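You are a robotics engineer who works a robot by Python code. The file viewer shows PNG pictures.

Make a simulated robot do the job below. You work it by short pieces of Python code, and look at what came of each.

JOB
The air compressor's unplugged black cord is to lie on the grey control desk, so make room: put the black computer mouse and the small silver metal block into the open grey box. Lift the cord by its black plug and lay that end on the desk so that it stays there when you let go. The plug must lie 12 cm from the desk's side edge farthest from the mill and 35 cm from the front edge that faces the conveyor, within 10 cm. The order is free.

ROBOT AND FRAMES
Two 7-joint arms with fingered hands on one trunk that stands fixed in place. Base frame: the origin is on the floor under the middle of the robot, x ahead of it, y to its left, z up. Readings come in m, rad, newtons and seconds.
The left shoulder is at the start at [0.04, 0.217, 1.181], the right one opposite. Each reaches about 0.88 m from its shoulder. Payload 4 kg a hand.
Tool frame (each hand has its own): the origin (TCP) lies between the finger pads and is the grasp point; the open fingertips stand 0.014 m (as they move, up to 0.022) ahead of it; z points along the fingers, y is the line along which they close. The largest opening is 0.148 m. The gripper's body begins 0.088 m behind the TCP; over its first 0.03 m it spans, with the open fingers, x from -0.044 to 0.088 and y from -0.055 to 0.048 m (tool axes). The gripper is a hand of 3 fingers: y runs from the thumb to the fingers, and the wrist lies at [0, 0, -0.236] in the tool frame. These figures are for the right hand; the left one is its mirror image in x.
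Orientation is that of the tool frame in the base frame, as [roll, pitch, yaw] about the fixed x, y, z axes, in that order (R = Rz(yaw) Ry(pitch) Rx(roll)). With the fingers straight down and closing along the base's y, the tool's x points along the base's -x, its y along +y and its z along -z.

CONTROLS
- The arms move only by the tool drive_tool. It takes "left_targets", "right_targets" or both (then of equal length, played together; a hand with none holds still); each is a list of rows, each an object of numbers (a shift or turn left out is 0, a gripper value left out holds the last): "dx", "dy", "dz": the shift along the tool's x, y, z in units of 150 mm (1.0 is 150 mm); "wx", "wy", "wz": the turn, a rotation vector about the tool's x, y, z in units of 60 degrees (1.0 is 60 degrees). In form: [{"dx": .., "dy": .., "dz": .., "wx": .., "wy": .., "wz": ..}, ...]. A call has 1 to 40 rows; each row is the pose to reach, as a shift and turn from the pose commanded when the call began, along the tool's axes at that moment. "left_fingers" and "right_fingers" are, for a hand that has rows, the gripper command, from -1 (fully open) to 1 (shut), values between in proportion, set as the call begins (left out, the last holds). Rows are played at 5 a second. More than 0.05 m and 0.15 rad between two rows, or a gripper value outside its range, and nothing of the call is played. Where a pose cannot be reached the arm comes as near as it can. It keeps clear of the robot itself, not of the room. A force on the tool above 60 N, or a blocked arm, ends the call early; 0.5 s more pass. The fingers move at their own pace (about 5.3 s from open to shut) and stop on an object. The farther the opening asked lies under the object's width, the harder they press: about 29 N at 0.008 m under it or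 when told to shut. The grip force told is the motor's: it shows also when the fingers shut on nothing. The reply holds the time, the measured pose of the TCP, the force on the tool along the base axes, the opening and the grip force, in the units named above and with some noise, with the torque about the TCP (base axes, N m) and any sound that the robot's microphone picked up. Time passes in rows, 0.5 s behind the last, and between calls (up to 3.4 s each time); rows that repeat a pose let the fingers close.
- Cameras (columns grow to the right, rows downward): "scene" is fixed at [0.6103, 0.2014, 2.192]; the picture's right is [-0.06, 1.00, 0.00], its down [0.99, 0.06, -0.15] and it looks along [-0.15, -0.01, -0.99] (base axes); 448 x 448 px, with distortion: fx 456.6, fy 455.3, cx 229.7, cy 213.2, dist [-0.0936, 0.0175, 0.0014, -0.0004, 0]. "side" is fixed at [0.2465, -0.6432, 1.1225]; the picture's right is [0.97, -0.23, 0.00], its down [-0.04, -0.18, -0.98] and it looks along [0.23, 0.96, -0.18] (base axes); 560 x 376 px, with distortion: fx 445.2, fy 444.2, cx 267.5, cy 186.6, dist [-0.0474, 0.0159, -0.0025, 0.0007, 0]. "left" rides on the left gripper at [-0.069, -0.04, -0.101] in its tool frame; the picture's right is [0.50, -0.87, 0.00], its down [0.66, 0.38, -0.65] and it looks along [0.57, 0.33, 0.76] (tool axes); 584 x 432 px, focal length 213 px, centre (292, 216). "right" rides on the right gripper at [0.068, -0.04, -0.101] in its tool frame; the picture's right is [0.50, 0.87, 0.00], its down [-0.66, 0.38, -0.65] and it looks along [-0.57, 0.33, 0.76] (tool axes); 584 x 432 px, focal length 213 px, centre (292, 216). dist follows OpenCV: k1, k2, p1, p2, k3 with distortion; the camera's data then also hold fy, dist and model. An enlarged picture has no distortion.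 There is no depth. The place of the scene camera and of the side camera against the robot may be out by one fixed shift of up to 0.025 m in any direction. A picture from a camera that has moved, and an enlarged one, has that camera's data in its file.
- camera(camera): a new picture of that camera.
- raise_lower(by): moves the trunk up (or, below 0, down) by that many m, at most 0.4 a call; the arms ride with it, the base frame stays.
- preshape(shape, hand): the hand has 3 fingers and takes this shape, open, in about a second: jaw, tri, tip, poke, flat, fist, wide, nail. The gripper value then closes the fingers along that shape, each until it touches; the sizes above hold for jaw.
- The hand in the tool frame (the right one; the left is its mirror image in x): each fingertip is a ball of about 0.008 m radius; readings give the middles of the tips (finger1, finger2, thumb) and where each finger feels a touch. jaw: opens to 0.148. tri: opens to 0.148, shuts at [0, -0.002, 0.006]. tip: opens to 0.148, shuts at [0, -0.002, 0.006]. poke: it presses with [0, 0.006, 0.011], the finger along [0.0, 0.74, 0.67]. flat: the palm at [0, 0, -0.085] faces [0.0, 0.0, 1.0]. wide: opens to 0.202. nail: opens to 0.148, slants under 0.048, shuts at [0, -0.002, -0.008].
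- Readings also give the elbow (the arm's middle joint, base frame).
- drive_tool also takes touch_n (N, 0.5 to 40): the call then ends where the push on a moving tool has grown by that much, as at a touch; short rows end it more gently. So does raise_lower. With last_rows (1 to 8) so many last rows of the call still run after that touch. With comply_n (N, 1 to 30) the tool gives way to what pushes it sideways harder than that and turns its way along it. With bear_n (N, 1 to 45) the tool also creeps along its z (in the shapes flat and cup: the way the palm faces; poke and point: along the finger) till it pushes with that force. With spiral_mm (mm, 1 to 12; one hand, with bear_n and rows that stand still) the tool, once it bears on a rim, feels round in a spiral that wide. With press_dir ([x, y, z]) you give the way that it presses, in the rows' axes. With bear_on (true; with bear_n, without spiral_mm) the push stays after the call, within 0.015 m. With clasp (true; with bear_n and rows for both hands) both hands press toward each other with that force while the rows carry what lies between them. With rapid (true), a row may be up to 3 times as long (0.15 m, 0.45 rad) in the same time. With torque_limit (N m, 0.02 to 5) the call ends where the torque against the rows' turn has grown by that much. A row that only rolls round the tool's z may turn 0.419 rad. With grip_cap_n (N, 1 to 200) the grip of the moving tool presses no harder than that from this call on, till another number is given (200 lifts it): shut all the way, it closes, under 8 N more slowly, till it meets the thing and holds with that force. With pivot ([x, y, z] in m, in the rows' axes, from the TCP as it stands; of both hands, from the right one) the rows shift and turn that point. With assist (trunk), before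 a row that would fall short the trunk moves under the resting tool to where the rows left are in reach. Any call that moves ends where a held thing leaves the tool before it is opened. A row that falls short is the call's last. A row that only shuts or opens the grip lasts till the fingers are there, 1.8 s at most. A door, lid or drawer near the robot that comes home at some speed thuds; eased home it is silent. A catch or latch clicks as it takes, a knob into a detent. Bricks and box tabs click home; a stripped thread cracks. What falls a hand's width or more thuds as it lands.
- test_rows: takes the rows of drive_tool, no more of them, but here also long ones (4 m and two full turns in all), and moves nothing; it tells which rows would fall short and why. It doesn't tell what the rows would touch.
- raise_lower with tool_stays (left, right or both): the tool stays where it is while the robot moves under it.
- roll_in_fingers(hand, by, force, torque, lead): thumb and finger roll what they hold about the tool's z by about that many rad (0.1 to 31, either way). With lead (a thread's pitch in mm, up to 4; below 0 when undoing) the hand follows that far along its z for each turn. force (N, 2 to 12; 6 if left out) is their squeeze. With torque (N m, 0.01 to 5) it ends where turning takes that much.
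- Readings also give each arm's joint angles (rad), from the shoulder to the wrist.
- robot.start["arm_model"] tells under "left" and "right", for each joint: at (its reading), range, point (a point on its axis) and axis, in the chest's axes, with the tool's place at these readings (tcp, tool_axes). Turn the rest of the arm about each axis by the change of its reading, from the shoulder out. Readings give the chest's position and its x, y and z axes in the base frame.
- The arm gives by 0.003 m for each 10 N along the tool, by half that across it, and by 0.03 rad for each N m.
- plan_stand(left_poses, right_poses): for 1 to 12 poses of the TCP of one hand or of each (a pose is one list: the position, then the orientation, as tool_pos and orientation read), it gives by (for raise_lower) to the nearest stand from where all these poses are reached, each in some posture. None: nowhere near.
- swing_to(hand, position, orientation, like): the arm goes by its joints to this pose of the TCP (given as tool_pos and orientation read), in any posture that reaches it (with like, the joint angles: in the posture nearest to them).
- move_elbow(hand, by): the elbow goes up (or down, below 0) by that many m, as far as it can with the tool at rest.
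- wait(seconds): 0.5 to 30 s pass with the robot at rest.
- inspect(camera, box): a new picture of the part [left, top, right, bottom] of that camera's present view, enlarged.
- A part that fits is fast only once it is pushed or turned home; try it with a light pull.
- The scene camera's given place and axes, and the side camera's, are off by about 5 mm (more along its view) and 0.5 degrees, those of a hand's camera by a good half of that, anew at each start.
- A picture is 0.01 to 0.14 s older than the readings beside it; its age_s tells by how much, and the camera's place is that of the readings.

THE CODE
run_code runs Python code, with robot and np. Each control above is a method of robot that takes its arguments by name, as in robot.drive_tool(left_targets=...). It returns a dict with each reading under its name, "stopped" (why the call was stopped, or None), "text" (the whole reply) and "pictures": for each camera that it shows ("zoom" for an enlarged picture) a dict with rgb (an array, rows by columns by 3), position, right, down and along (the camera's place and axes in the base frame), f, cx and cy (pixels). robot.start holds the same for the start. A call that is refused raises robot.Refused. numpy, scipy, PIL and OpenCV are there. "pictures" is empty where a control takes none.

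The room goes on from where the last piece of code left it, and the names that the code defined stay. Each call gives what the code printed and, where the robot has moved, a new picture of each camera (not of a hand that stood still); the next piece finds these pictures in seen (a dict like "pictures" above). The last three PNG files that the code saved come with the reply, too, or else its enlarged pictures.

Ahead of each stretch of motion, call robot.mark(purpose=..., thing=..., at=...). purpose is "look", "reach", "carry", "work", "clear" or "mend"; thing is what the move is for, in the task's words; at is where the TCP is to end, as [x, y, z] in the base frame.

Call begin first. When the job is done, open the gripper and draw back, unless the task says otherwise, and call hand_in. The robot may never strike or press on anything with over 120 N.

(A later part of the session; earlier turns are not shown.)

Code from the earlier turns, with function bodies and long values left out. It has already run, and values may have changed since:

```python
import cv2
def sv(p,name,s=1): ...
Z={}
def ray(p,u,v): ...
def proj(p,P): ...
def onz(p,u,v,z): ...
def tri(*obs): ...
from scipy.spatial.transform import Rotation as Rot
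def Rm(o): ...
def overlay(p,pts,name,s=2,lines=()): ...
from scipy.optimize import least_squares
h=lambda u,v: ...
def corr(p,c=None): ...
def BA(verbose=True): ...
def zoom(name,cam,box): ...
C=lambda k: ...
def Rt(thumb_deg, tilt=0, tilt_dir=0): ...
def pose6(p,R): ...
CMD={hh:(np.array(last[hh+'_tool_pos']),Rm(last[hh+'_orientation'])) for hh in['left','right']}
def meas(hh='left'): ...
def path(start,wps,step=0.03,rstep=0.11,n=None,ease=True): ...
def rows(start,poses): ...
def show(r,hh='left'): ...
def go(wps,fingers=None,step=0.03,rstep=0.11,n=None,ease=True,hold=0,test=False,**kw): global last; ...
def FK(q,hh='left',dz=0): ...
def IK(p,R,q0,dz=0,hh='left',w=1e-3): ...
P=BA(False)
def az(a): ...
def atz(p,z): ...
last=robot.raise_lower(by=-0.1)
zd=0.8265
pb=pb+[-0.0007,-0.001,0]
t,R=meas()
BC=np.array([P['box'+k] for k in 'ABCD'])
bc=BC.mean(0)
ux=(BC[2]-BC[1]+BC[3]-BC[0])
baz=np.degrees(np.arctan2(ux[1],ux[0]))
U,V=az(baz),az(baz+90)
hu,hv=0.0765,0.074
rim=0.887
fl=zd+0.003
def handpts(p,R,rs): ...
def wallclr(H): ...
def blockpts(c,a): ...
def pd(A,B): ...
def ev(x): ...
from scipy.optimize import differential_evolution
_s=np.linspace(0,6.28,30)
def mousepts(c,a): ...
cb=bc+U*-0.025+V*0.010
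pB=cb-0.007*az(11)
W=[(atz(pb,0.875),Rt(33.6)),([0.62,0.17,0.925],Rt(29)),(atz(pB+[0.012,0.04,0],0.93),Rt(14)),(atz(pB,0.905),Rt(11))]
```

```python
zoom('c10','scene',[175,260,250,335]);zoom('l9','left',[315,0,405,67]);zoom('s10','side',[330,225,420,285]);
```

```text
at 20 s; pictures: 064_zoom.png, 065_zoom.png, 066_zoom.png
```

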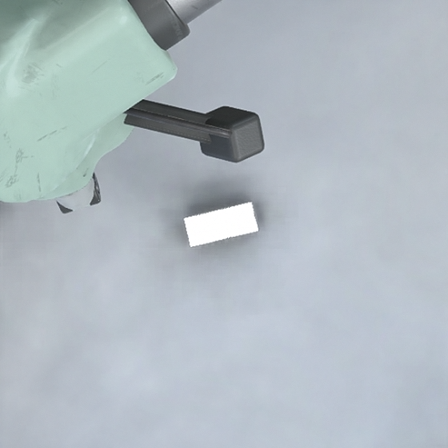

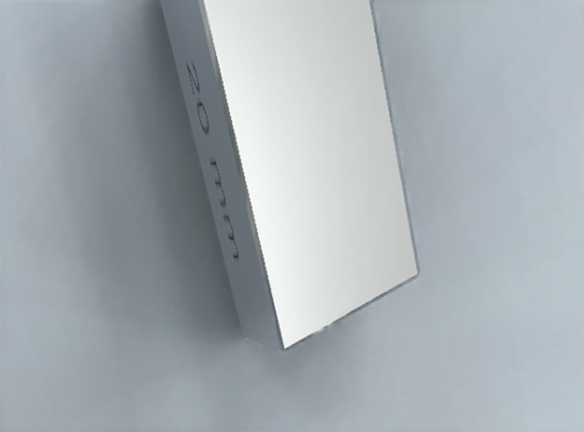

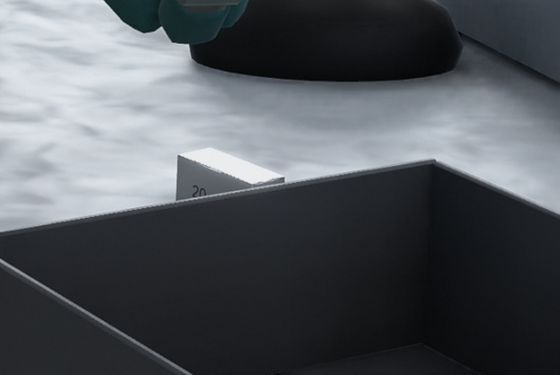

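```python
bl=np.array([onz(C('c10'),*uv,0.8465) for uv in [(184,217.5),(252,201.5),(258.5,231),(190.5,247)]]);print('block',bl,bl.mean(0),np.linalg.norm(bl-np.roll(bl,1,0),axis=1))
d=(bl[1]-bl[0]+bl[2]-bl[3]);print('long dir',np.degrees(np.arctan2(d[1],d[0])))
print(onz(C('l9'),284,350,.8465),onz(C('l9'),420,274,.8465))
def fitblock(obs,c0,a0):
    def f(x):
        R=Rot.from_euler('z',a0,degrees=True).as_matrix()@Rot.from_rotvec(x[3:]).as_matrix()
        return np.concatenate([proj(C(k),x[:3]+R@(np.array(s)*[.0073,.0173,.0099]))-uv for k,s,uv in obs])
    s=least_squares(f,np.r_[c0,0,0,0]);return s.x[:3],np.degrees(s.x[3:]),s.fun.round(1)
print(fitblock([('l7',(1,1,1),(314,94)),('l7',(-1,1,1),(242,132)),('l7',(-1,-1,1),(329,256)),('l7',(1,-1,1),(390,228)),('l7',(1,1,-1),(307,47)),('l7',(-1,1,-1),(241,81))],[.643,.22,.8365],33.6))
print(fitblock([('l6',(1,1,1),h(558,249)),('l6',(-1,1,1),h(370,353)),('l6',(-1,-1,1),h(614,732)),('l6',(1,-1,1),h(786,651)),('l6',(1,1,-1),h(557,143)),('l6',(-1,1,-1),h(384,248))],[.643,.22,.8365],33.6))
sv(Z['s8'],'a.png',2)
```

```text
block [[0.6471 0.1329 0.8465]
 [0.637  0.1659 0.8465]
 [0.6511 0.1702 0.8465]
 [0.6612 0.1372 0.8465]] [0.6491 0.1515 0.8465] [0.0147 0.0346 0.0148 0.0345]
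long dir 107.10622084169825
[0.6472 0.1296 0.8465] [0.6611 0.1339 0.8465]
(array([0.6437, 0.2207, 0.8354]), array([ 0.4709,  3.6876, -1.7891]), array([ 0.3,  0.5, -0.1, -0.4, -1.5, -0.1,  1.5, -0.1, -1.2, -0.1,  1. ,
        0.2]))
(array([0.6419, 0.2182, 0.8362]), array([-0.1746,  0.0142, -0.1711]), array([-0.2, -0.6,  0.3,  0.7, -0.2,  0.8,  0.1, -0.6, -0.6,  1. ,  0.6,
       -1.4]))
at 20 s; pictures: a.png
```

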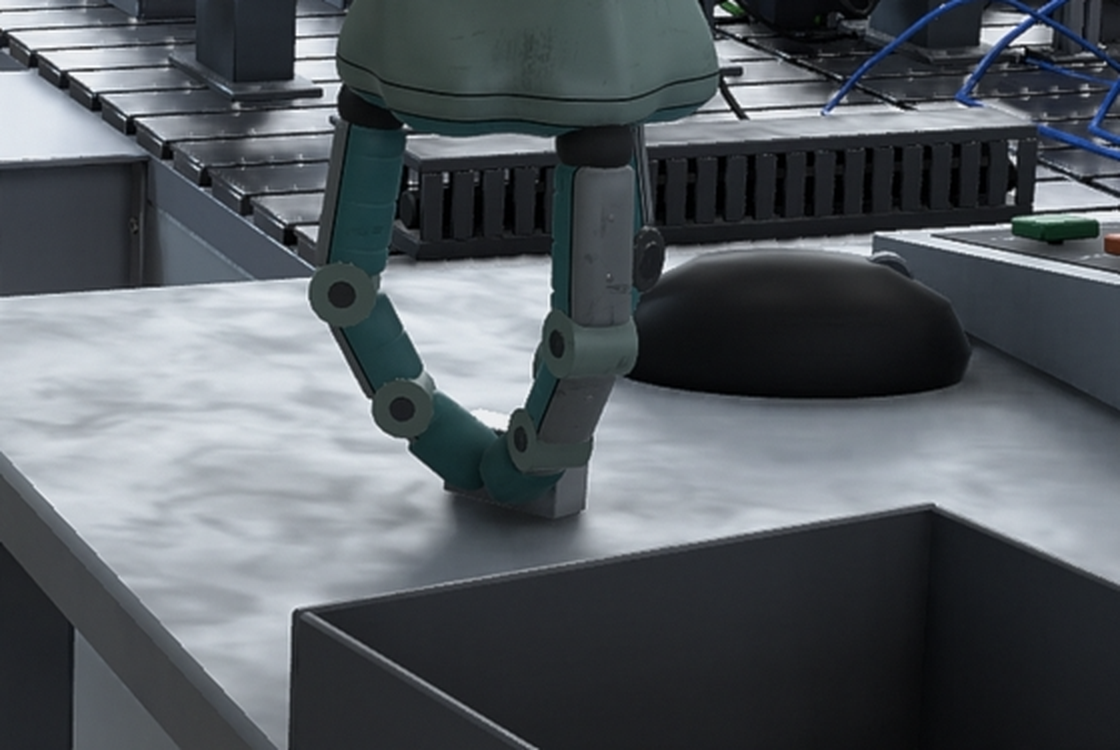

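```python
cblk=np.array([0.649,0.1505,0.8465]);ab=107.1
pb=cblk+0.002*az(ab)
robot.mark(purpose='mend',thing='small silver metal block',at=list(atz(pb,0.844)))
W=[(atz(pb+[-0.012,-0.016,0],0.91),Rt(90)),(atz(pb,0.872),Rt(ab))]
go(W,test=True)
go(W,fingers=0.36,rstep=0.12)
zoom('l10','left',[222,125,362,255]);zoom('s11','side',[320,190,430,280]);
```

```text
17 every row is in reach
left fingertips at the last pose, as now bent (base frame): [[0.644, 0.148, 0.866], [0.657, 0.153, 0.866], [0.646, 0.165, 0.866]]
stopped None t 24.0
left_tool_pos: [0.6495, 0.1528, 0.8721]
left_orientation: [3.14, 0.002, 0.294]
left_wrist_force: [-1.4, 0.2, 0.2]
left_ft_torque: [-0.01, 0.0, 0.02]
left_gripper_width: 0.0473
left_grasp_force: 0.0
left_shape: jaw
left_fingertips: [[-0.0261, 0.0166, 0.0062], [0.0273, 0.015, 0.0062], [0.0002, -0.0314, 0.0058]]
left_joint angles: [1.669, 0.276, -1.703, 0.885, -2.028, 1.873, 1.869]
left_elbow: [0.3969, 0.286, 1.1151]
left joints allow a turn about the tool's z of: [4.887, -1.222]
trunk travel left (down, up): [-0.253, 0.253]
chest position: [0.006, -0.0007, 1.0817]
at 24 s; pictures: scene, left, side, 069_zoom.png, 070_zoom.png
```

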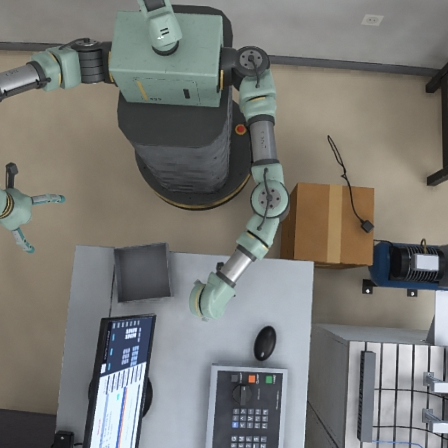

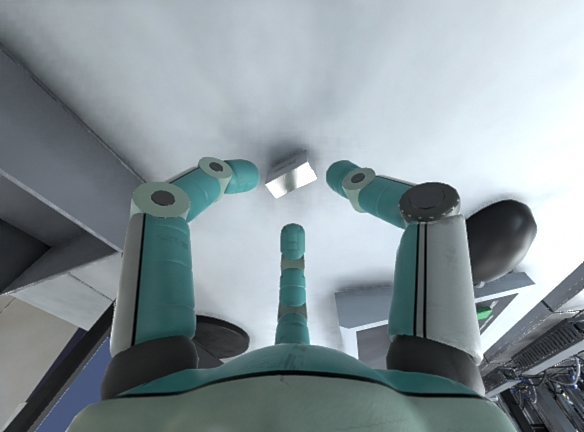

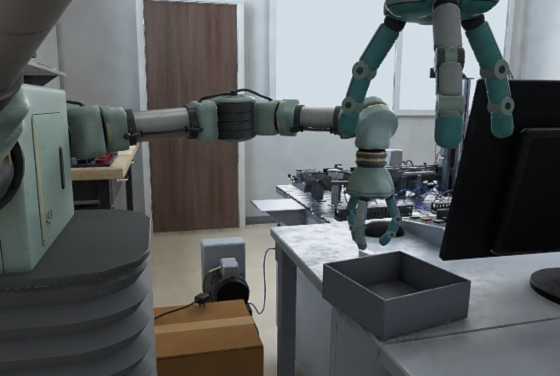

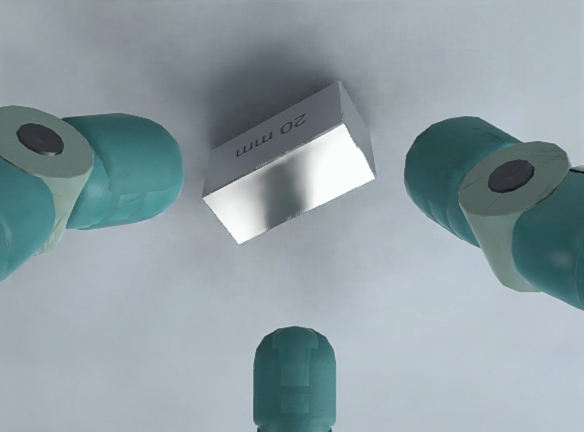

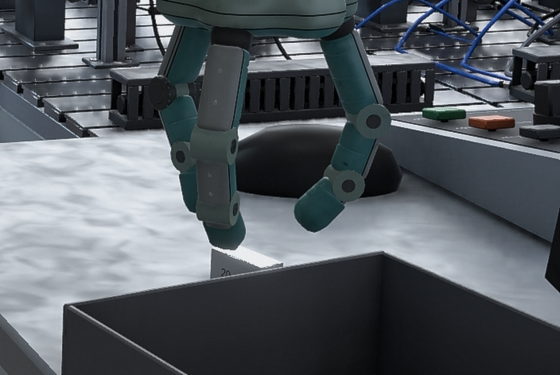

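```python
ob=[('l10',(-1,1,1),(344,122)),('l10',(1,1,1),(376,178)),('l10',(1,-1,1),(239,246)),('l10',(-1,-1,1),(202,197)),('l10',(-1,1,-1),(339,81)),('l10',(-1,-1,-1),(210,151))]
print(fitblock(ob,[.649,.15,.8365],17.1))
print(np.mean([onz(C('l10'),*o[2],.8463) for o in ob[:4]],0),np.mean([onz(Z['l10'],*o[2],.8463) for o in ob[:4]],0))
t,R=meas();T=[t+R@np.array(f) for f in last['left_fingertips']]
print([proj(C('l10'),p) for p in T],[proj(Z['l10'],p) for p in T])
overlay(C('l10'),T+list(bl),'a.png',2)
```

```text
(array([0.6524, 0.1508, 0.8342]), array([-0.1563, -0.0638,  0.4094]), array([ 0. ,  0.5,  0.3, -0.3, -0.2, -1.2, -0.5,  0.4,  0.4, -0.2, -0.1,
        0.9]))
[0.6511 0.1511 0.8463] [0.6481 0.1532 0.8463]
[array([135.7701, 166.8219]), array([295.8975, 352.883 ]), array([452.8886, 163.2513])] [array([127.5822, 183.6296]), array([290.4553, 367.5108]), array([446.3873, 179.2677])]
at 24 s; pictures: a.png
```

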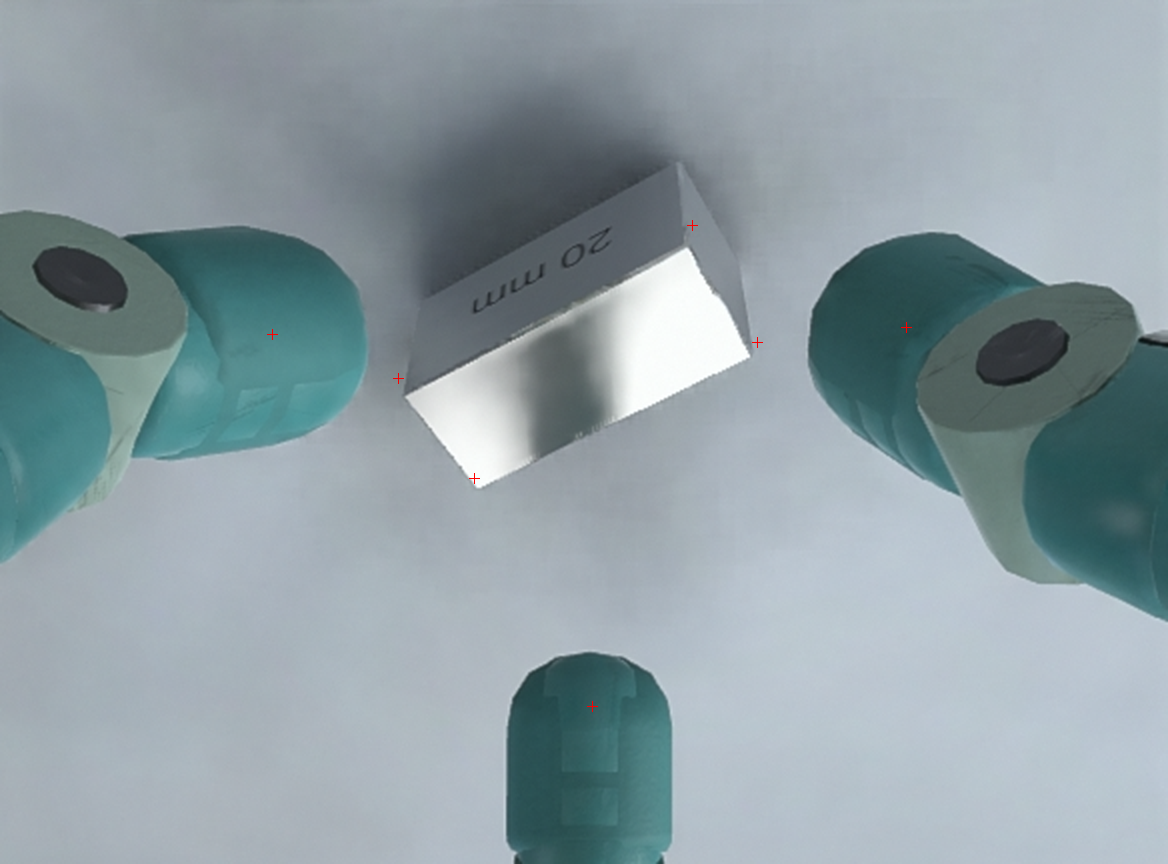

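```python
pb=np.array([0.649,0.153,0])
go([(atz(pb,0.8432),Rt(ab))],step=0.012)
go([CMD['left']],fingers=1,n=1,ease=False,grip_cap_n=6)
if last['left_grasp_force']<5: last=robot.wait(seconds=1.0);show(last)
zoom('l11','left',[222,135,362,265])
if last['left_grasp_force']>=5 and all(x is not None and len(x) for x in last['left_touch']) and len(last['left_touch'])==3:
    go([(atz(pb,0.858),Rt(ab))],step=0.008)
    zoom('l12','left',[222,135,362,265])
```

```text
stopped None t 25.5
left_tool_pos: [0.6486, 0.1532, 0.8442]
left_orientation: [3.14, 0.002, 0.292]
left_wrist_force: [1.0, -0.1, 1.0]
left_ft_torque: [0.07, 0.0, 0.03]
left_gripper_width: 0.0473
left_grasp_force: 0.1
left_shape: jaw
left_fingertips: [[-0.0261, 0.0166, 0.0062], [0.0273, 0.015, 0.0062], [0.0002, -0.0314, 0.0058]]
left_joint angles: [1.62, 0.276, -1.698, 0.883, -2.035, 1.822, 1.894]
left_elbow: [0.3983, 0.2879, 1.0975]
left joints allow a turn about the tool's z of: [4.887, -1.222]
trunk travel left (down, up): [-0.253, 0.253]
chest position: [0.0059, -0.0006, 1.0817]
stopped None t 27.6
left_tool_pos: [0.6484, 0.1532, 0.8437]
left_orientation: [3.14, 0.002, 0.292]
left_wrist_force: [-0.1, 0.0, -0.4]
left_mean force: [-0.11, -0.02, 0.0]
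left_ft_torque: [0.04, 0.01, 0.02]
left_gripper_width: 0.0147
left_grasp_force: 6.6
left_shape: jaw
left_fingertips: [[-0.0128, 0.0071, 0.0054], [0.0146, 0.0071, 0.0052], [0.0002, -0.0112, 0.0054]]
left_touch: [[-0.0075, 0.0071, 0.0046], [0.0082, 0.0068, 0.0045], [0.0, -0.0055, 0.0047]]
left_joint angles: [1.618, 0.276, -1.698, 0.885, -2.035, 1.822, 1.894]
left_elbow: [0.3983, 0.2879, 1.0975]
left joints allow a turn about the tool's z of: [4.887, -1.222]
trunk travel left (down, up): [-0.253, 0.253]
chest position: [0.006, -0.0006, 1.0817]
stopped None t 29.2
left_tool_pos: [0.6513, 0.1553, 0.8566]
left_orientation: [3.14, 0.002, 0.292]
left_wrist_force: [-0.2, 0.0, -0.5]
left_ft_torque: [0.0, -0.01, 0.0]
left_gripper_width: 0.0127
left_grasp_force: 5.8
left_shape: jaw
left_fingertips: [[-0.0133, 0.008, 0.006], [0.0134, 0.0082, 0.0049], [0.0002, -0.0112, 0.0054]]
left_touch: [[-0.0081, 0.0081, 0.0057], [0.0069, 0.0074, 0.005], [0.0006, -0.0051, 0.0053]]
left_joint angles: [1.644, 0.276, -1.703, 0.883, -2.03, 1.847, 1.878]
left_elbow: [0.3998, 0.2863, 1.1032]
left joints allow a turn about the tool's z of: [4.887, -1.222]
trunk travel left (down, up): [-0.253, 0.253]
chest position: [0.006, -0.0006, 1.0817]
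at 29 s; pictures: scene, left, side, 074_zoom.png, 076_zoom.png
```

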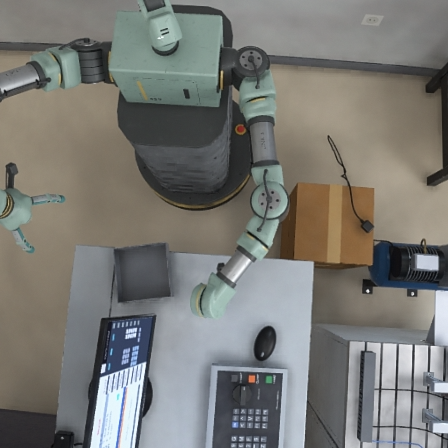

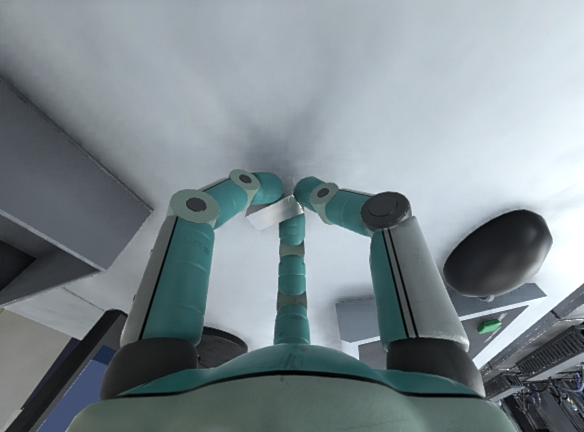

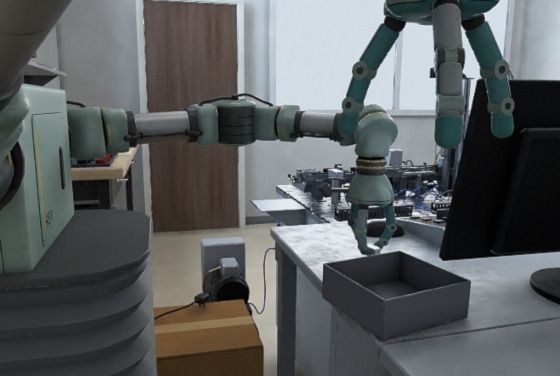

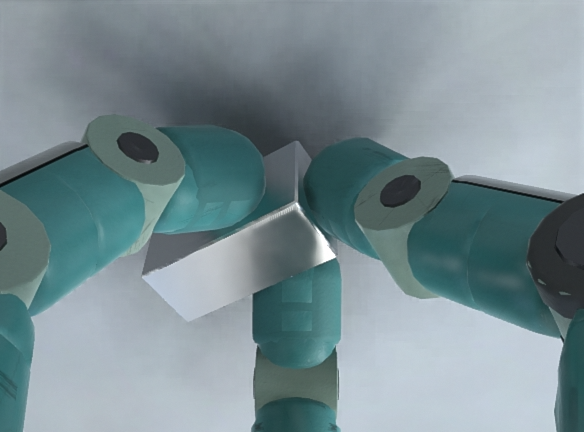

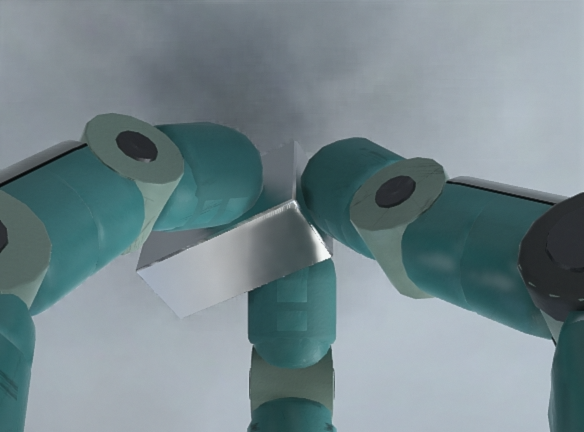

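```python
def ev(x):
    cb=bc+U*x[0]+V*x[1];cm=bc+U*x[3]+V*x[4]
    Hb=handpts(atz(cb+0.012*az(x[2]),fl+.0175),Rt(x[2]),[.022,.022,.022])
    Hm=handpts(atz(cm+0.005*az(x[5]),fl+.027),Rt(x[5],30,x[5]),[.049]*3);M=mousepts(cm,x[5]);B=blockpts(cb,x[2]+90)
    return np.array([wallclr(Hb),wallclr(B),wallclr(Hm),wallclr(M),pd(B,M),pd(B,Hm)])
for ab_ in [(40,85),(85,125)]:
  for am in [(-60,-15),(-15,30),(30,100)]:
    s=differential_evolution(lambda x:-ev(x).min(),[(-.06,.06),(-.06,.06),ab_,(-.04,.04),(-.04,.04),am],maxiter=45,popsize=10,seed=1,polish=False);print(s.x,ev(s.x))
```

```text
[ -0.0216   0.0217  41.3161   0.0152  -0.0252 -25.9969] [0.007  0.0367 0.0065 0.0087 0.0061 0.0185]
[ 0.0277 -0.0223 70.8076 -0.0019  0.0149 27.9469] [0.0041 0.0335 0.0044 0.0224 0.0042 0.0083]
[ 0.026  -0.0226 72.8145  0.0007  0.0175 31.577 ] [0.0047 0.0331 0.0043 0.023  0.0044 0.0041]
[ -0.0159  -0.0351 109.2469   0.0191  -0.0034 -58.0828] [0.0053 0.0211 0.0053 0.0192 0.0055 0.0057]
[  0.0116  -0.0409 100.4794  -0.0035   0.0095  22.9549] [0.0063 0.016  0.0064 0.0198 0.0063 0.0063]
[ -0.0093  -0.0385 100.6381   0.0121   0.0242  44.9273] [0.0089 0.0185 0.0088 0.0109 0.0088 0.0089]
at 29 s; pictures: none, as the robot has not moved
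```

```python
cb=bc+U*-0.009+V*-0.038;pB=cb+0.012*az(100.7)
robot.mark(purpose='carry',thing='small silver metal block',at=list(atz(pB,0.847)))
W=[([0.642,0.135,0.9],Rt(ab)),([0.62,0.07,0.925],Rt(105)),(atz(pB+[0.004,0.03,0],0.922),Rt(101.5)),(atz(pB,0.89),Rt(100.7))]
ps=path(CMD['left'],W,0.02);tx=robot.test_rows(left_targets=rows(CMD['left'],ps))['text'];print(tx)
if tx.startswith('every row'):
    go(W,step=0.02)
    zoom('l13','left',[222,135,362,265]);zoom('s9','side',[300,190,480,345])
```

```text
every row is in reach
left fingertips at the last pose, as now bent (base frame): [[0.575, -0.093, 0.885], [0.602, -0.088, 0.886], [0.585, -0.072, 0.886]]
stopped None t 34.0
left_tool_pos: [0.5866, -0.0829, 0.891]
left_orientation: [-3.14, -0.002, 0.189]
left_wrist_force: [0.8, 0.3, -0.8]
left_ft_torque: [0.01, -0.02, -0.02]
left_gripper_width: 0.0131
left_grasp_force: 6.1
left_shape: jaw
left_fingertips: [[-0.0132, 0.0071, 0.0063], [0.0134, 0.0082, 0.0049], [0.0002, -0.0112, 0.0054]]
left_touch: [[-0.0068, 0.0085, 0.0057], [0.0082, 0.0079, 0.0054], [-0.0001, -0.0044, 0.0053]]
left_joint angles: [1.698, -0.173, -1.676, 0.768, -2.012, 1.909, 2.08]
left_elbow: [0.3935, 0.1217, 1.1235]
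left joints allow a turn about the tool's z of: [5.061, -1.047]
trunk travel left (down, up): [-0.253, 0.253]
chest position: [0.0051, -0.0018, 1.0817]
at 34 s; pictures: scene, left, side, 080_zoom.png, 081_zoom.png
```

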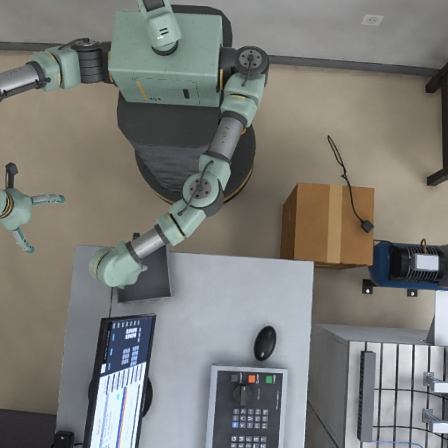

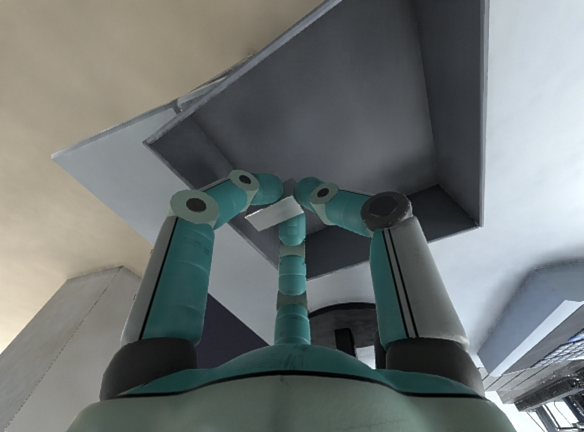

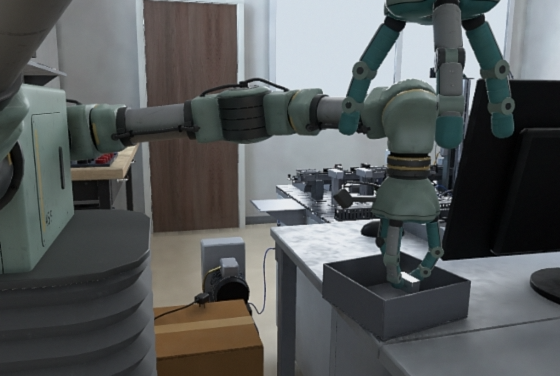

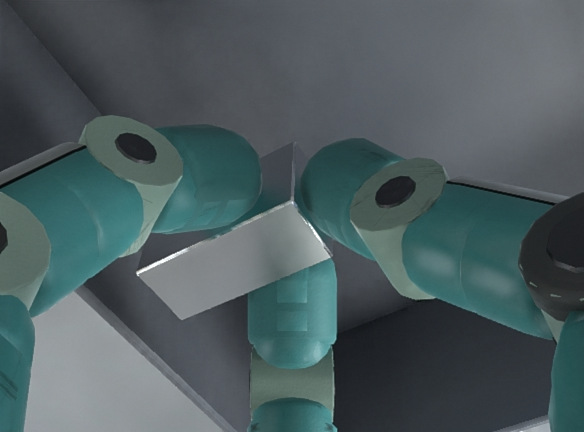

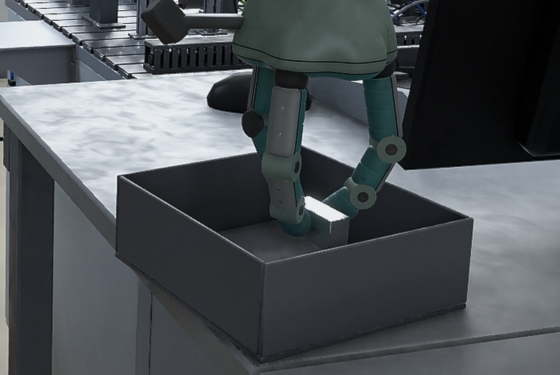

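```python
go([(atz(pB,0.8435),Rt(100.7))],step=0.006,touch_n=2.0)
zoom('l14','left',[222,135,362,265]);
```

```text
stopped stopped in row 11 (left hand): the force on the tool changed by as much as was asked; the commanded pose now lies on the row's line, as far along as the tool got t 37.0
left_tool_pos: [0.5864, -0.0844, 0.8465]
left_orientation: [-3.14, -0.002, 0.189]
left_wrist_force: [0.3, -0.3, 0.4]
left_ft_torque: [0.0, -0.02, -0.03]
left_gripper_width: 0.0124
left_grasp_force: 6.5
left_shape: jaw
left_fingertips: [[-0.0132, 0.0071, 0.0063], [0.0134, 0.0082, 0.0049], [0.0002, -0.0112, 0.0054]]
left_touch: [[-0.0073, 0.008, 0.0055], [0.0091, 0.0085, 0.0051], [0.0001, -0.0049, 0.0055]]
left_joint angles: [1.621, -0.168, -1.684, 0.789, -2.035, 1.836, 2.133]
left_elbow: [0.3969, 0.1257, 1.0972]
left joints allow a turn about the tool's z of: [5.061, -0.873]
trunk travel left (down, up): [-0.253, 0.253]
chest position: [0.0051, -0.0017, 1.0817]
stopped in row 11 (left hand): the force on the tool changed by as much as was asked; the commanded pose now lies on the row's line, as far along as the tool got
at 37 s; pictures: scene, left, side, 084_zoom.png
```

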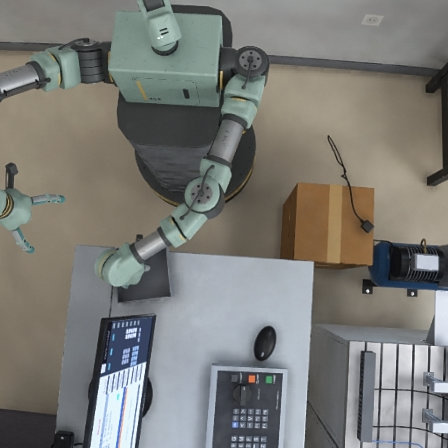

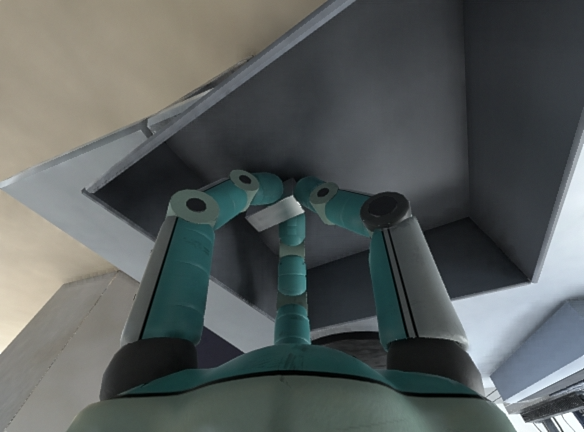

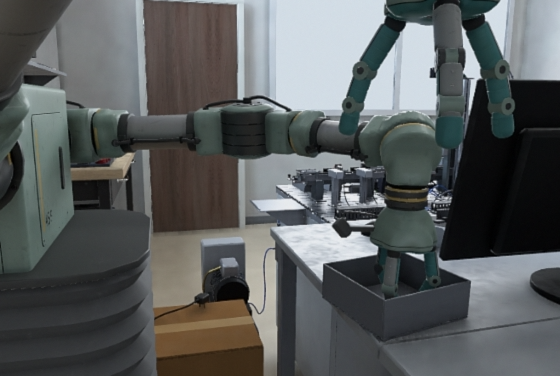

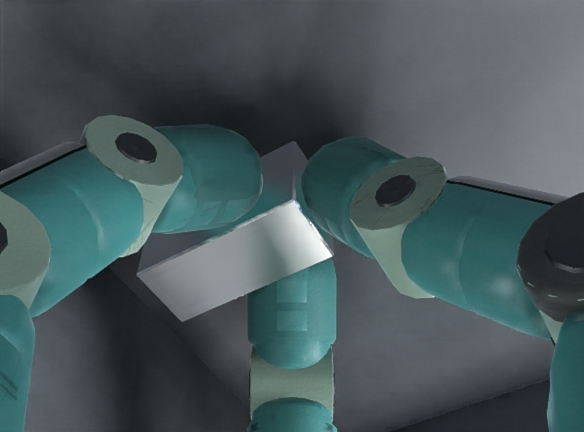

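```python
robot.mark(purpose='clear',thing='small silver metal block',at=list(atz(pB+[0,0.02,0],0.925)))
CMD['left']=(atz(pB,0.846),Rt(100.7))
go([CMD['left']],fingers=0.62,n=1,ease=False)
go([(atz(pB+[0,0.002,0],0.875),Rt(100.7)),(atz(pB+[0,0.02,0],0.925),Rt(97))],step=0.025)
zoom('c11','scene',[225,305,305,385]);zoom('s12','side',[345,205,440,255]);
```

```text
stopped None t 38.1
left_tool_pos: [0.587, -0.082, 0.8465]
left_orientation: [-3.14, -0.002, 0.189]
left_wrist_force: [0.2, -0.2, 0.3]
left_mean force: [-0.16, -0.02, 0.22]
left_ft_torque: [0.02, 0.05, -0.02]
left_gripper_width: 0.0295
left_grasp_force: 0.0
left_shape: jaw
left_fingertips: [[-0.0184, 0.0108, 0.0053], [0.0187, 0.0107, 0.005], [0.0001, -0.0223, 0.005]]
left_joint angles: [1.62, -0.166, -1.684, 0.785, -2.035, 1.834, 2.129]
left_elbow: [0.3946, 0.1277, 1.0981]
left joints allow a turn about the tool's z of: [5.061, -0.873]
trunk travel left (down, up): [-0.253, 0.253]
chest position: [0.0049, -0.0017, 1.0817]
stopped None t 40.0
left_tool_pos: [0.5873, -0.0621, 0.9265]
left_orientation: [-3.141, -0.003, 0.131]
left_wrist_force: [0.4, 0.2, 0.8]
left_ft_torque: [0.06, -0.02, -0.03]
left_gripper_width: 0.0296
left_grasp_force: 0.2
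left_shape: jaw
left_fingertips: [[-0.0184, 0.0108, 0.0053], [0.0187, 0.0107, 0.005], [0.0001, -0.0223, 0.005]]
left_joint angles: [1.768, -0.115, -1.684, 0.829, -1.979, 1.953, 2.0]
left_elbow: [0.3942, 0.1459, 1.1466]
left joints allow a turn about the tool's z of: [4.887, -1.047]
trunk travel left (down, up): [-0.253, 0.253]
chest position: [0.0049, -0.0016, 1.0817]
at 40 s; pictures: scene, left, side, 088_zoom.png, 089_zoom.png
```

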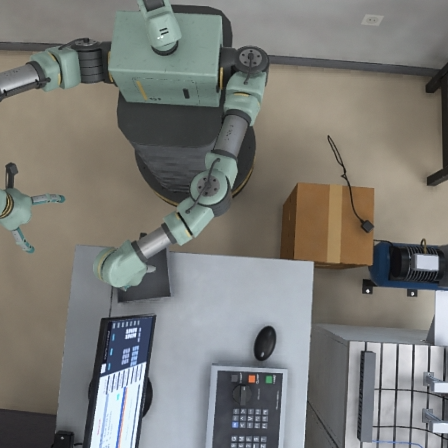

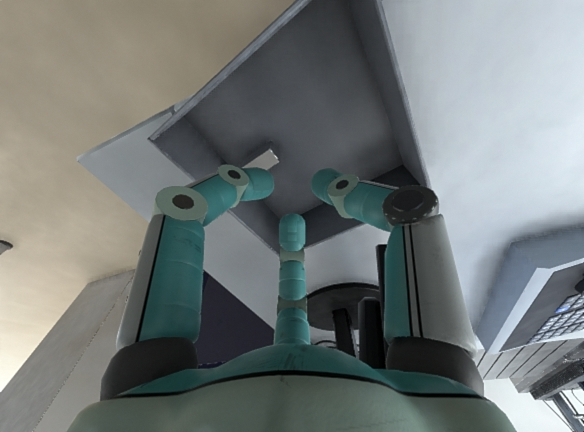

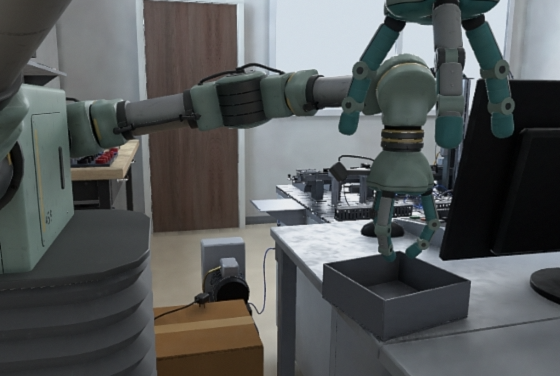

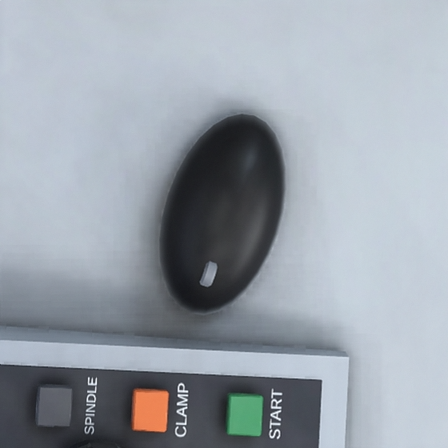

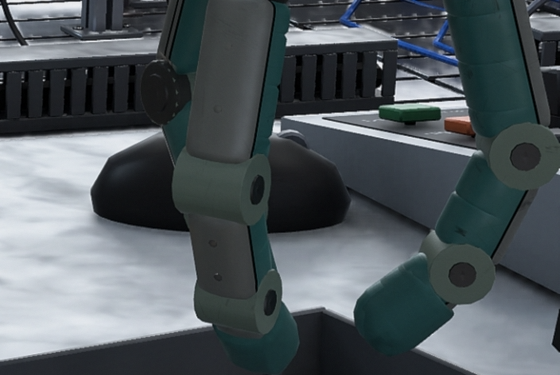

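```python
def sil(k,seed,th=80):
    g=cv2.GaussianBlur(Z[k]['rgb'].mean(2),(3,3),0);n,lab=cv2.connectedComponents((g<th).astype(np.uint8));m=(lab==lab[seed[1],seed[0]]).astype(np.uint8)
    return cv2.convexHull(max(cv2.findContours(m,cv2.RETR_EXTERNAL,cv2.CHAIN_APPROX_NONE)[0],key=len))[:,0]
rays=[ray(C('c11'),*uv) for uv in sil('c11',(200,220),95)]+[ray(C('s4'),*uv) for uv in [(374,157),(385,133),(425,113),(455,112),(490,115),(527,133),(539,159)]]+[ray(C('s12'),*uv) for uv in [(91,192),(107,159),(160,134),(325,158),(352,197)]]+[ray(C('r2'),*uv) for uv in [(324,275),(305,319),(260,348),(181,322),(215,274),(290,249)]]
def f(x):
    Rz=Rot.from_euler('z',x[6],degrees=True).as_matrix();out=[]
    for o,d in rays:
        o2=Rz.T@(o-x[:3])/x[3:6];d2=Rz.T@d/x[3:6];d2/=np.linalg.norm(d2);out.append((np.linalg.norm(np.cross(o2,d2))-1)*35)
    return out
s=least_squares(f,[.771,.315,.837,.054,.03,.028,-15],x_scale=[.01]*6+[5]);ME=s.x;print(ME,np.std(s.fun),s.fun[-18:].round(1))
mc,mr,ma=ME[:3],ME[3:6],ME[6]
dirs=np.array([[-.866,.5,0],[.866,.5,0],[0,-1,0]])
def contacts(p,R,mc=mc):
    Rz=Rot.from_euler('z',ma,degrees=True).as_matrix();out=[]
    for d in dirs:
        for r in np.arange(.07,0,-.0003):
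            b=p+R@(d*r+[0,0,.006]);q=Rz.T@(b-mc)
            if np.sum((q/(mr+.007))**2)<=1:break
        n=Rz@(q/(mr+.007)**2);n/=np.linalg.norm(n);out.append((r,b-.007*n,n,q))
    return out
sh=np.array([.0405,.2135,1.0825])
for th in [26,28,30,33]:
  for s0 in [-.01,0,.008]:
    R=Rt(ma,th,ma);z=zd+.0095+.5*.052*np.sin(np.radians(th))+.006*np.cos(np.radians(th));p=atz(mc+s0*az(ma),z)
    c=contacts(p,R);mid=(c[0][1]+c[1][1])/2;l=c[2][1]-mid;l/=np.linalg.norm(l)
    print(th,s0,'z',round(z,4),'reach',np.linalg.norm(p-.236*R[:,2]-sh).round(3),'r',[round(x[0],4) for x in c],'thumb ang',np.degrees(np.arccos(l@c[2][2])).round(),'fing',np.degrees(np.arccos(R@dirs[0]@c[0][2])).round(),c[0][3],c[2][3])
```

```text
[  0.7769   0.3124   0.8378   0.0613   0.0312   0.0239 -17.2835] 3.194031079540002 [ 0.4 -1.2  2.9  1.5  0.2 -6.5 -8.3 -0.1 -0.4  1.3 -6.8 -8.4 -1.   0.8
 -0.3 -7.7  0.3  1.4]
26 -0.01 z 0.8528 reach 0.642 r [np.float64(0.0406), np.float64(0.0406), np.float64(0.0415)] thumb ang 56.0 fing 20.0 [-0.0256  0.0352  0.0007] [0.0299 0.     0.0278]
26 0 z 0.8528 reach 0.651 r [np.float64(0.0427), np.float64(0.0427), np.float64(0.0376)] thumb ang 53.0 fing 23.0 [-0.0166  0.037   0.0002] [ 0.0364 -0.      0.0261]
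26 0.008 z 0.8528 reach 0.658 r [np.float64(0.0436), np.float64(0.0436), np.float64(0.034)] thumb ang 50.0 fing 26.0 [-0.009   0.0378  0.    ] [ 0.0412 -0.      0.0245]
28 -0.01 z 0.8535 reach 0.636 r [np.float64(0.0409), np.float64(0.0409), np.float64(0.0382)] thumb ang 56.0 fing 21.0 [-0.0252  0.0354  0.0008] [0.0265 0.     0.0283]
28 0 z 0.8535 reach 0.645 r [np.float64(0.0427), np.float64(0.0427), np.float64(0.0349)] thumb ang 53.0 fing 24.0 [-0.016   0.037   0.0004] [0.0336 0.     0.0268]
28 0.008 z 0.8535 reach 0.652 r [np.float64(0.0436), np.float64(0.0436), np.float64(0.0319)] thumb ang 50.0 fing 27.0 [-0.0084  0.0378  0.0001] [ 0.039  -0.      0.0254]
30 -0.01 z 0.8542 reach 0.63 r [np.float64(0.0409), np.float64(0.0409), np.float64(0.0355)] thumb ang 55.0 fing 22.0 [-0.0247  0.0354  0.0009] [0.0237 0.     0.0289]
30 0 z 0.8542 reach 0.638 r [np.float64(0.0427), np.float64(0.0427), np.float64(0.0325)] thumb ang 52.0 fing 25.0 [-0.0155  0.037   0.0005] [0.0311 0.     0.0274]
30 0.008 z 0.8542 reach 0.645 r [np.float64(0.0436), np.float64(0.0436), np.float64(0.0295)] thumb ang 50.0 fing 27.0 [-0.0079  0.0378  0.0003] [ 0.0365 -0.      0.0259]
33 -0.01 z 0.8552 reach 0.621 r [np.float64(0.0412), np.float64(0.0412), np.float64(0.0316)] thumb ang 54.0 fing 23.0 [-0.024   0.0357  0.0011] [ 0.0198 -0.      0.0295]
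33 0 z 0.8552 reach 0.629 r [np.float64(0.043), np.float64(0.043), np.float64(0.0289)] thumb ang 51.0 fing 25.0 [-0.0148  0.0372  0.0006] [0.0275 0.     0.0281]
33 0.008 z 0.8552 reach 0.636 r [np.float64(0.0436), np.float64(0.0436), np.float64(0.0265)] thumb ang 48.0 fing 28.0 [-0.007   0.0378  0.0005] [ 0.0335 -0.      0.0268]
at 40 s; pictures: none, as the robot has not moved
```

```python
pp=sil('c11',(200,220),72);print(pp.min(0),pp.max(0))
rays=[ray(C('c11'),*uv) for uv in pp]+rays[-18:]
s=least_squares(f,[.771,.315,.837,.054,.03,.028,-15],x_scale=[.01]*6+[5]);ME=s.x;print(ME,np.std(s.fun),s.fun[-18:].round(1))
mc,mr,ma=ME[:3],ME[3:6],ME[6]
from scipy.optimize import minimize
def need(c):
    # least friction angle for which three contact forces balance (concurrent in the contacts' plane)
    Pp=np.array([x[1] for x in c]);N=np.array([x[2] for x in c]);w=np.array([(a,b,1-a-b) for a in np.linspace(.05,.9,35) for b in np.linspace(.05,.9,35) if a+b<.951])
    D=Pp[None]-(w@Pp)[:,None];D/=np.linalg.norm(D,axis=2)[...,None];return np.degrees(np.arccos((D*N).sum(2).min(1).max()))
def gp(x):
    R=Rt(x[2],x[3],x[4]);low=min((R@(d*r+[0,0,.006]))[2] for d in dirs for r in(.03,.05));return np.array([mc[0]+x[0],mc[1]+x[1],zd+.0085-low]),R
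def cost(x):
    p,R=gp(x);c=contacts(p,R,mc);r=[k[0] for k in c]
    return need(c)+2000*max(0,np.linalg.norm(p-.236*R[:,2]-sh)-.634)+2000*max(0,max(r)-.046)+500*max(0,max(r)-min(r)-.008)
for rng in [(-45,15),(15,75)]:
    s=differential_evolution(cost,[(-.05,.01),(-.03,.03),rng,(10,35),(-25,35)],maxiter=25,popsize=8,seed=0,polish=False);p,R=gp(s.x);print(s.x,s.fun,p,[(round(k[0],4),k[3]) for k in contacts(p,R,mc)])
```

```text
[161 115] [281 312]
[  0.7707   0.3149   0.8363   0.0529   0.0294   0.0269 -14.9702] 0.3179788528450033 [ 0.9 -0.4  0.9 -0.6  0.3 -0.2  0.2  0.8  0.4 -0.3 -1.2  0.4  0.3  1.
  0.   0.1 -0.1 -0.4]
[-0.0104  0.0091 14.8745 24.2021 15.0483] 31.16391505588356 [0.7604 0.324  0.8508] [(np.float64(0.0367), array([-0.0406,  0.0266,  0.0015])), (np.float64(0.0442), array([-0.0087, -0.0359, -0.0001])), (np.float64(0.0358), array([0.0181, 0.0236, 0.0237]))]
[-0.0218  0.0077 33.4629 23.2186 33.3782] 25.700163917840584 [0.7489 0.3227 0.8504] [(np.float64(0.0364), array([-0.0562,  0.012 ,  0.0014])), (np.float64(0.0433), array([-0.0067, -0.0362,  0.    ])), (np.float64(0.0346), array([-0.0004,  0.0274,  0.0222]))]
at 40 s; pictures: none, as the robot has not moved
```

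```python
def radial(c,R): return [np.degrees(np.arccos(R@d@k[2])) for d,k in zip(dirs,c)]
def cost(x):
    p,R=gp(x);c=contacts(p,R,mc);r=[k[0] for k in c]
    return .5*need(c)+.5*max(radial(c,R))+2000*max(0,np.linalg.norm(p-.236*R[:,2]-sh)-.636)+2000*max(0,max(r)-.046)+500*max(0,max(r)-min(r)-.003)
res=[]
for rng in [(15,60),(60,110)]:
    s=differential_evolution(cost,[(-.05,.01),(-.03,.03),rng,(10,35),(-25,45)],maxiter=35,popsize=8,seed=0,polish=False);p,R=gp(s.x);c=contacts(p,R,mc);print(s.x,s.fun,p,need(c),np.round(radial(c,R)),[(round(k[0],4),k[3]) for k in c]);res.append(s.x)
    def place(x,p=p,R=R):
        cm=bc+U*x[0]+V*x[1];Q=Rot.from_euler('z',x[2]-ma,degrees=True).as_matrix();return atz(cm+Q@(p-mc),p[2]+.003),Q@R,cm
    def ev2(x):
        p2,R2,cm=place(x);Hm=handpts(p2,R2,[.045]*3);M=mousepts(cm,x[2]);B=blockpts(cb,190.7)
        return np.array([wallclr(Hm),wallclr(M),pd(B,M),pd(B,Hm)])
    for am in [(-70,-20),(-20,60)]:
        s2=differential_evolution(lambda x:-ev2(x).min(),[(-.04,.04),(-.04,.04),am],maxiter=30,popsize=10,seed=1,polish=False);print('  ',s2.x,ev2(s2.x))
    go([([0.62,0.14,0.93],Rt(70,8,20)),(p-0.05*R[:,2],R),(p,R)],test=True)
```

```text
[-0.0232  0.0022 41.16   24.1545 41.2603] 32.055752596363035 [0.7476 0.3172 0.8507] 26.72368409328107 [15. 33. 37.] [(np.float64(0.0391), array([-0.0597,  0.0023,  0.001 ])), (np.float64(0.04), array([-0.003 , -0.0362,  0.0007])), (np.float64(0.0364), array([-0.0031,  0.0258,  0.0238]))]
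   [  0.0111   0.0026 -33.3425] [ 0.0009  0.0215 -0.0011 -0.0011]
   [ 0.0194  0.0195 39.0146] [0.0074 0.0076 0.0074 0.0189]
19 every row is in reach
left fingertips at the last pose, as now bent (base frame): [[0.728, 0.326, 0.842], [0.752, 0.297, 0.843], [0.762, 0.332, 0.857]]
[  0.0096  -0.0016 109.4157  31.5917 -10.5191] 41.96437583871476 [0.7804 0.3133 0.8532] 38.8255608849281 [26. 34. 31.] [(np.float64(0.0418), array([-0.0021, -0.0363,  0.0008])), (np.float64(0.028), array([0.0367, 0.003 , 0.0265])), (np.float64(0.0418), array([-0.0076,  0.0359,  0.0009]))]
   [  0.0232   0.0005 -58.821 ] [0.0039 0.02   0.004  0.004 ]
   [ 0.0114  0.023  41.3056] [0.0091 0.0137 0.0091 0.0116]
19 every row is in reach
left fingertips at the last pose, as now bent (base frame): [[0.769, 0.296, 0.844], [0.8, 0.309, 0.862], [0.775, 0.333, 0.845]]
at 40 s; pictures: scene, side
```

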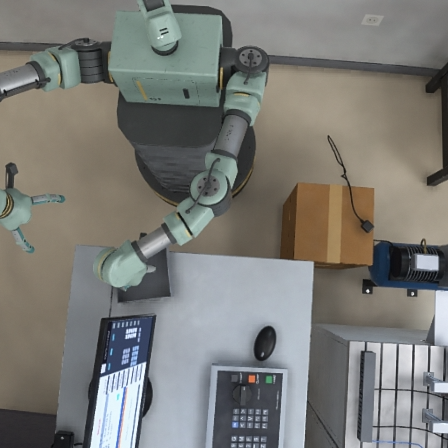

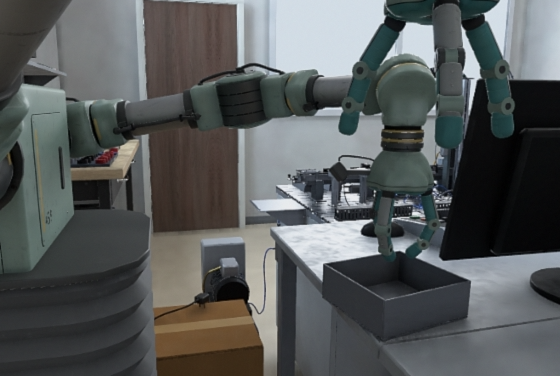

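```python
RM=Rt(ma,32,ma+1);pm=atz(mc+0.009*az(ma),0.8532)
print(np.linalg.norm(pm-.236*RM[:,2]-sh),[(round(k[0],4),k[3]) for k in contacts(pm,RM,mc)])
W=[([0.61,0.09,0.935],Rt(65,8,10)),([0.70,0.28,0.925],Rt(5,25,-8)),(pm-0.04*RM[:,2],RM)]
ps=path(CMD['left'],W+[(pm,RM)],0.03);tx=robot.test_rows(left_targets=rows(CMD['left'],ps))['text'];print(tx)
if tx.startswith('every row'):
    robot.mark(purpose='reach',thing='black computer mouse',at=list(pm))
    go(W,fingers=-0.19,step=0.032,rstep=0.115)
    zoom('s13','side',[330,180,440,265]);zoom('c12','scene',[215,290,315,390])
```

```text
0.6316257088998016 [(np.float64(0.0415), array([-0.0055,  0.036 ,  0.0011])), (np.float64(0.0418), array([-0.0055, -0.0361,  0.0004])), (np.float64(0.0283), array([ 0.0362, -0.    ,  0.0268]))]
every row is in reach
left fingertips at the last pose, as now bent (base frame): [[0.777, 0.333, 0.844], [0.767, 0.296, 0.845], [0.798, 0.307, 0.862]]
stopped None t 45.6
left_tool_pos: [0.7557, 0.3172, 0.8887]
left_orientation: [-2.581, 0.007, -1.826]
left_wrist_force: [-1.0, -0.2, 0.4]
left_ft_torque: [-0.01, 0.01, 0.0]
left_gripper_width: 0.087
left_grasp_force: 0.0
left_shape: jaw
left_fingertips: [[-0.0457, 0.026, 0.0065], [0.045, 0.0265, 0.0057], [-0.0004, -0.0524, 0.0068]]
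left_joint angles: [1.639, 0.613, -1.702, 0.92, -1.822, 1.136, -0.251]
left_elbow: [0.3565, 0.4016, 1.1013]
left joints allow a turn about the tool's z of: [2.618, -3.316]
trunk travel left (down, up): [-0.253, 0.253]
chest position: [0.0056, -0.0001, 1.0821]
at 46 s; pictures: scene, left, side, 096_zoom.png, 097_zoom.png
```

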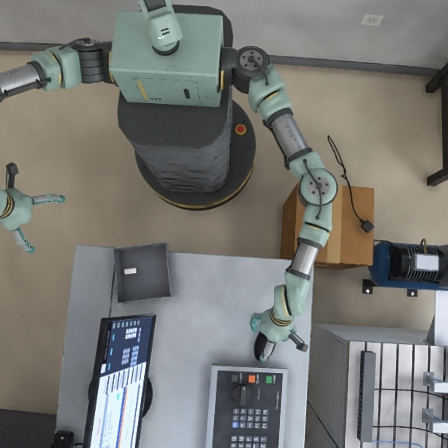

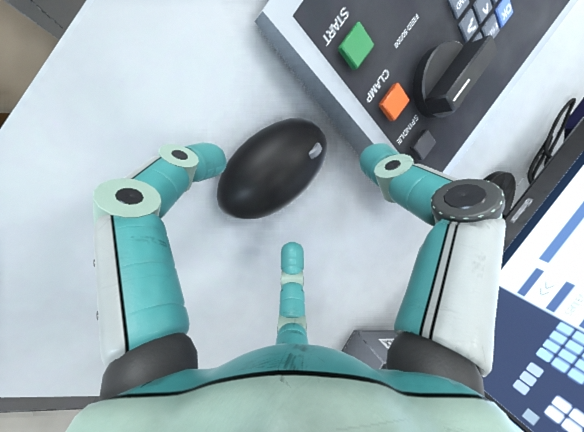

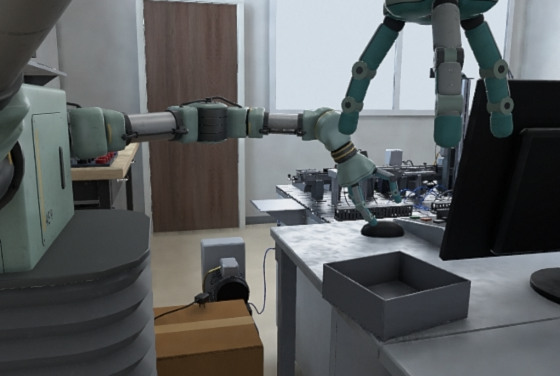

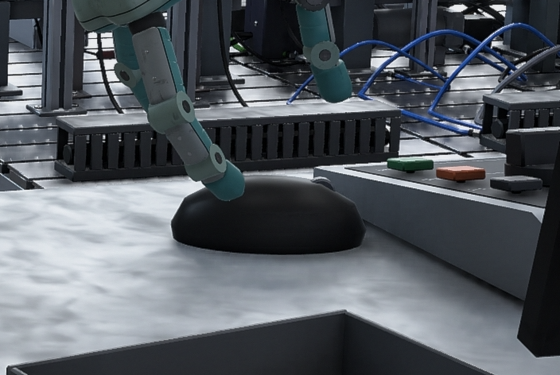

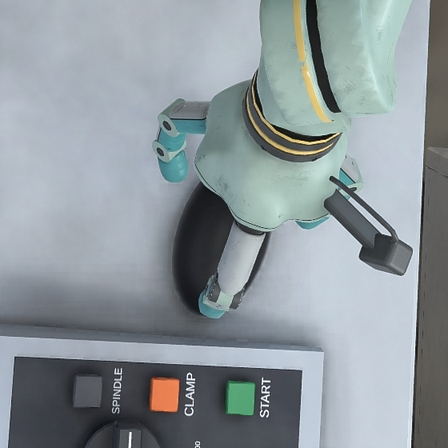

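```python
zoom('l15','left',[192,95,372,245])
def ell_res(rays,c,R):
    out=[]
    for o,d in rays:
        o2=R.T@(o-c)/mr;d2=R.T@d/mr;d2/=np.linalg.norm(d2);out.append((np.linalg.norm(np.cross(o2,d2))-1)*35)
    return out
pp=sil('l15',(260,220),75);rr=[ray(C('l15'),*uv) for uv in pp];Rmouse=Rot.from_euler('z',ma,degrees=True).as_matrix()
s=least_squares(lambda x:ell_res(rr,x,Rmouse),mc,x_scale=.01);print(s.x-mc,np.std(s.fun))
s=least_squares(lambda x:ell_res(rr,atz(x,mc[2]),Rmouse),mc[:2],x_scale=.01);print(s.x-mc[:2],np.std(s.fun))
t,R=meas();T=[t+R@np.array(f) for f in last['left_fingertips']];print(t-CMD['left'][0],CMD['left'][0],pm-0.04*RM[:,2])
T2=[pm+RM@np.array(f) for f in last['left_fingertips']]
ring=[mc+Rmouse@(mr*[np.cos(a),np.sin(a),0]) for a in np.linspace(0,6.3,40)]
overlay(C('l15'),T+T2,'a.png',1,[ring]);overlay(C('c12'),T+T2,'b.png',2,[ring]);overlay(C('s13'),T+T2,'c.png',2,[ring])
```

```text
[ 0.0011  0.0009 -0.0049] 0.37346446448802223
[0.0007 0.0028] 0.3892001084902307
[0. 0. 0.] [0.7557 0.3172 0.8887] [0.7589 0.3177 0.8871]
at 46 s; pictures: a.png, b.png, c.png
```

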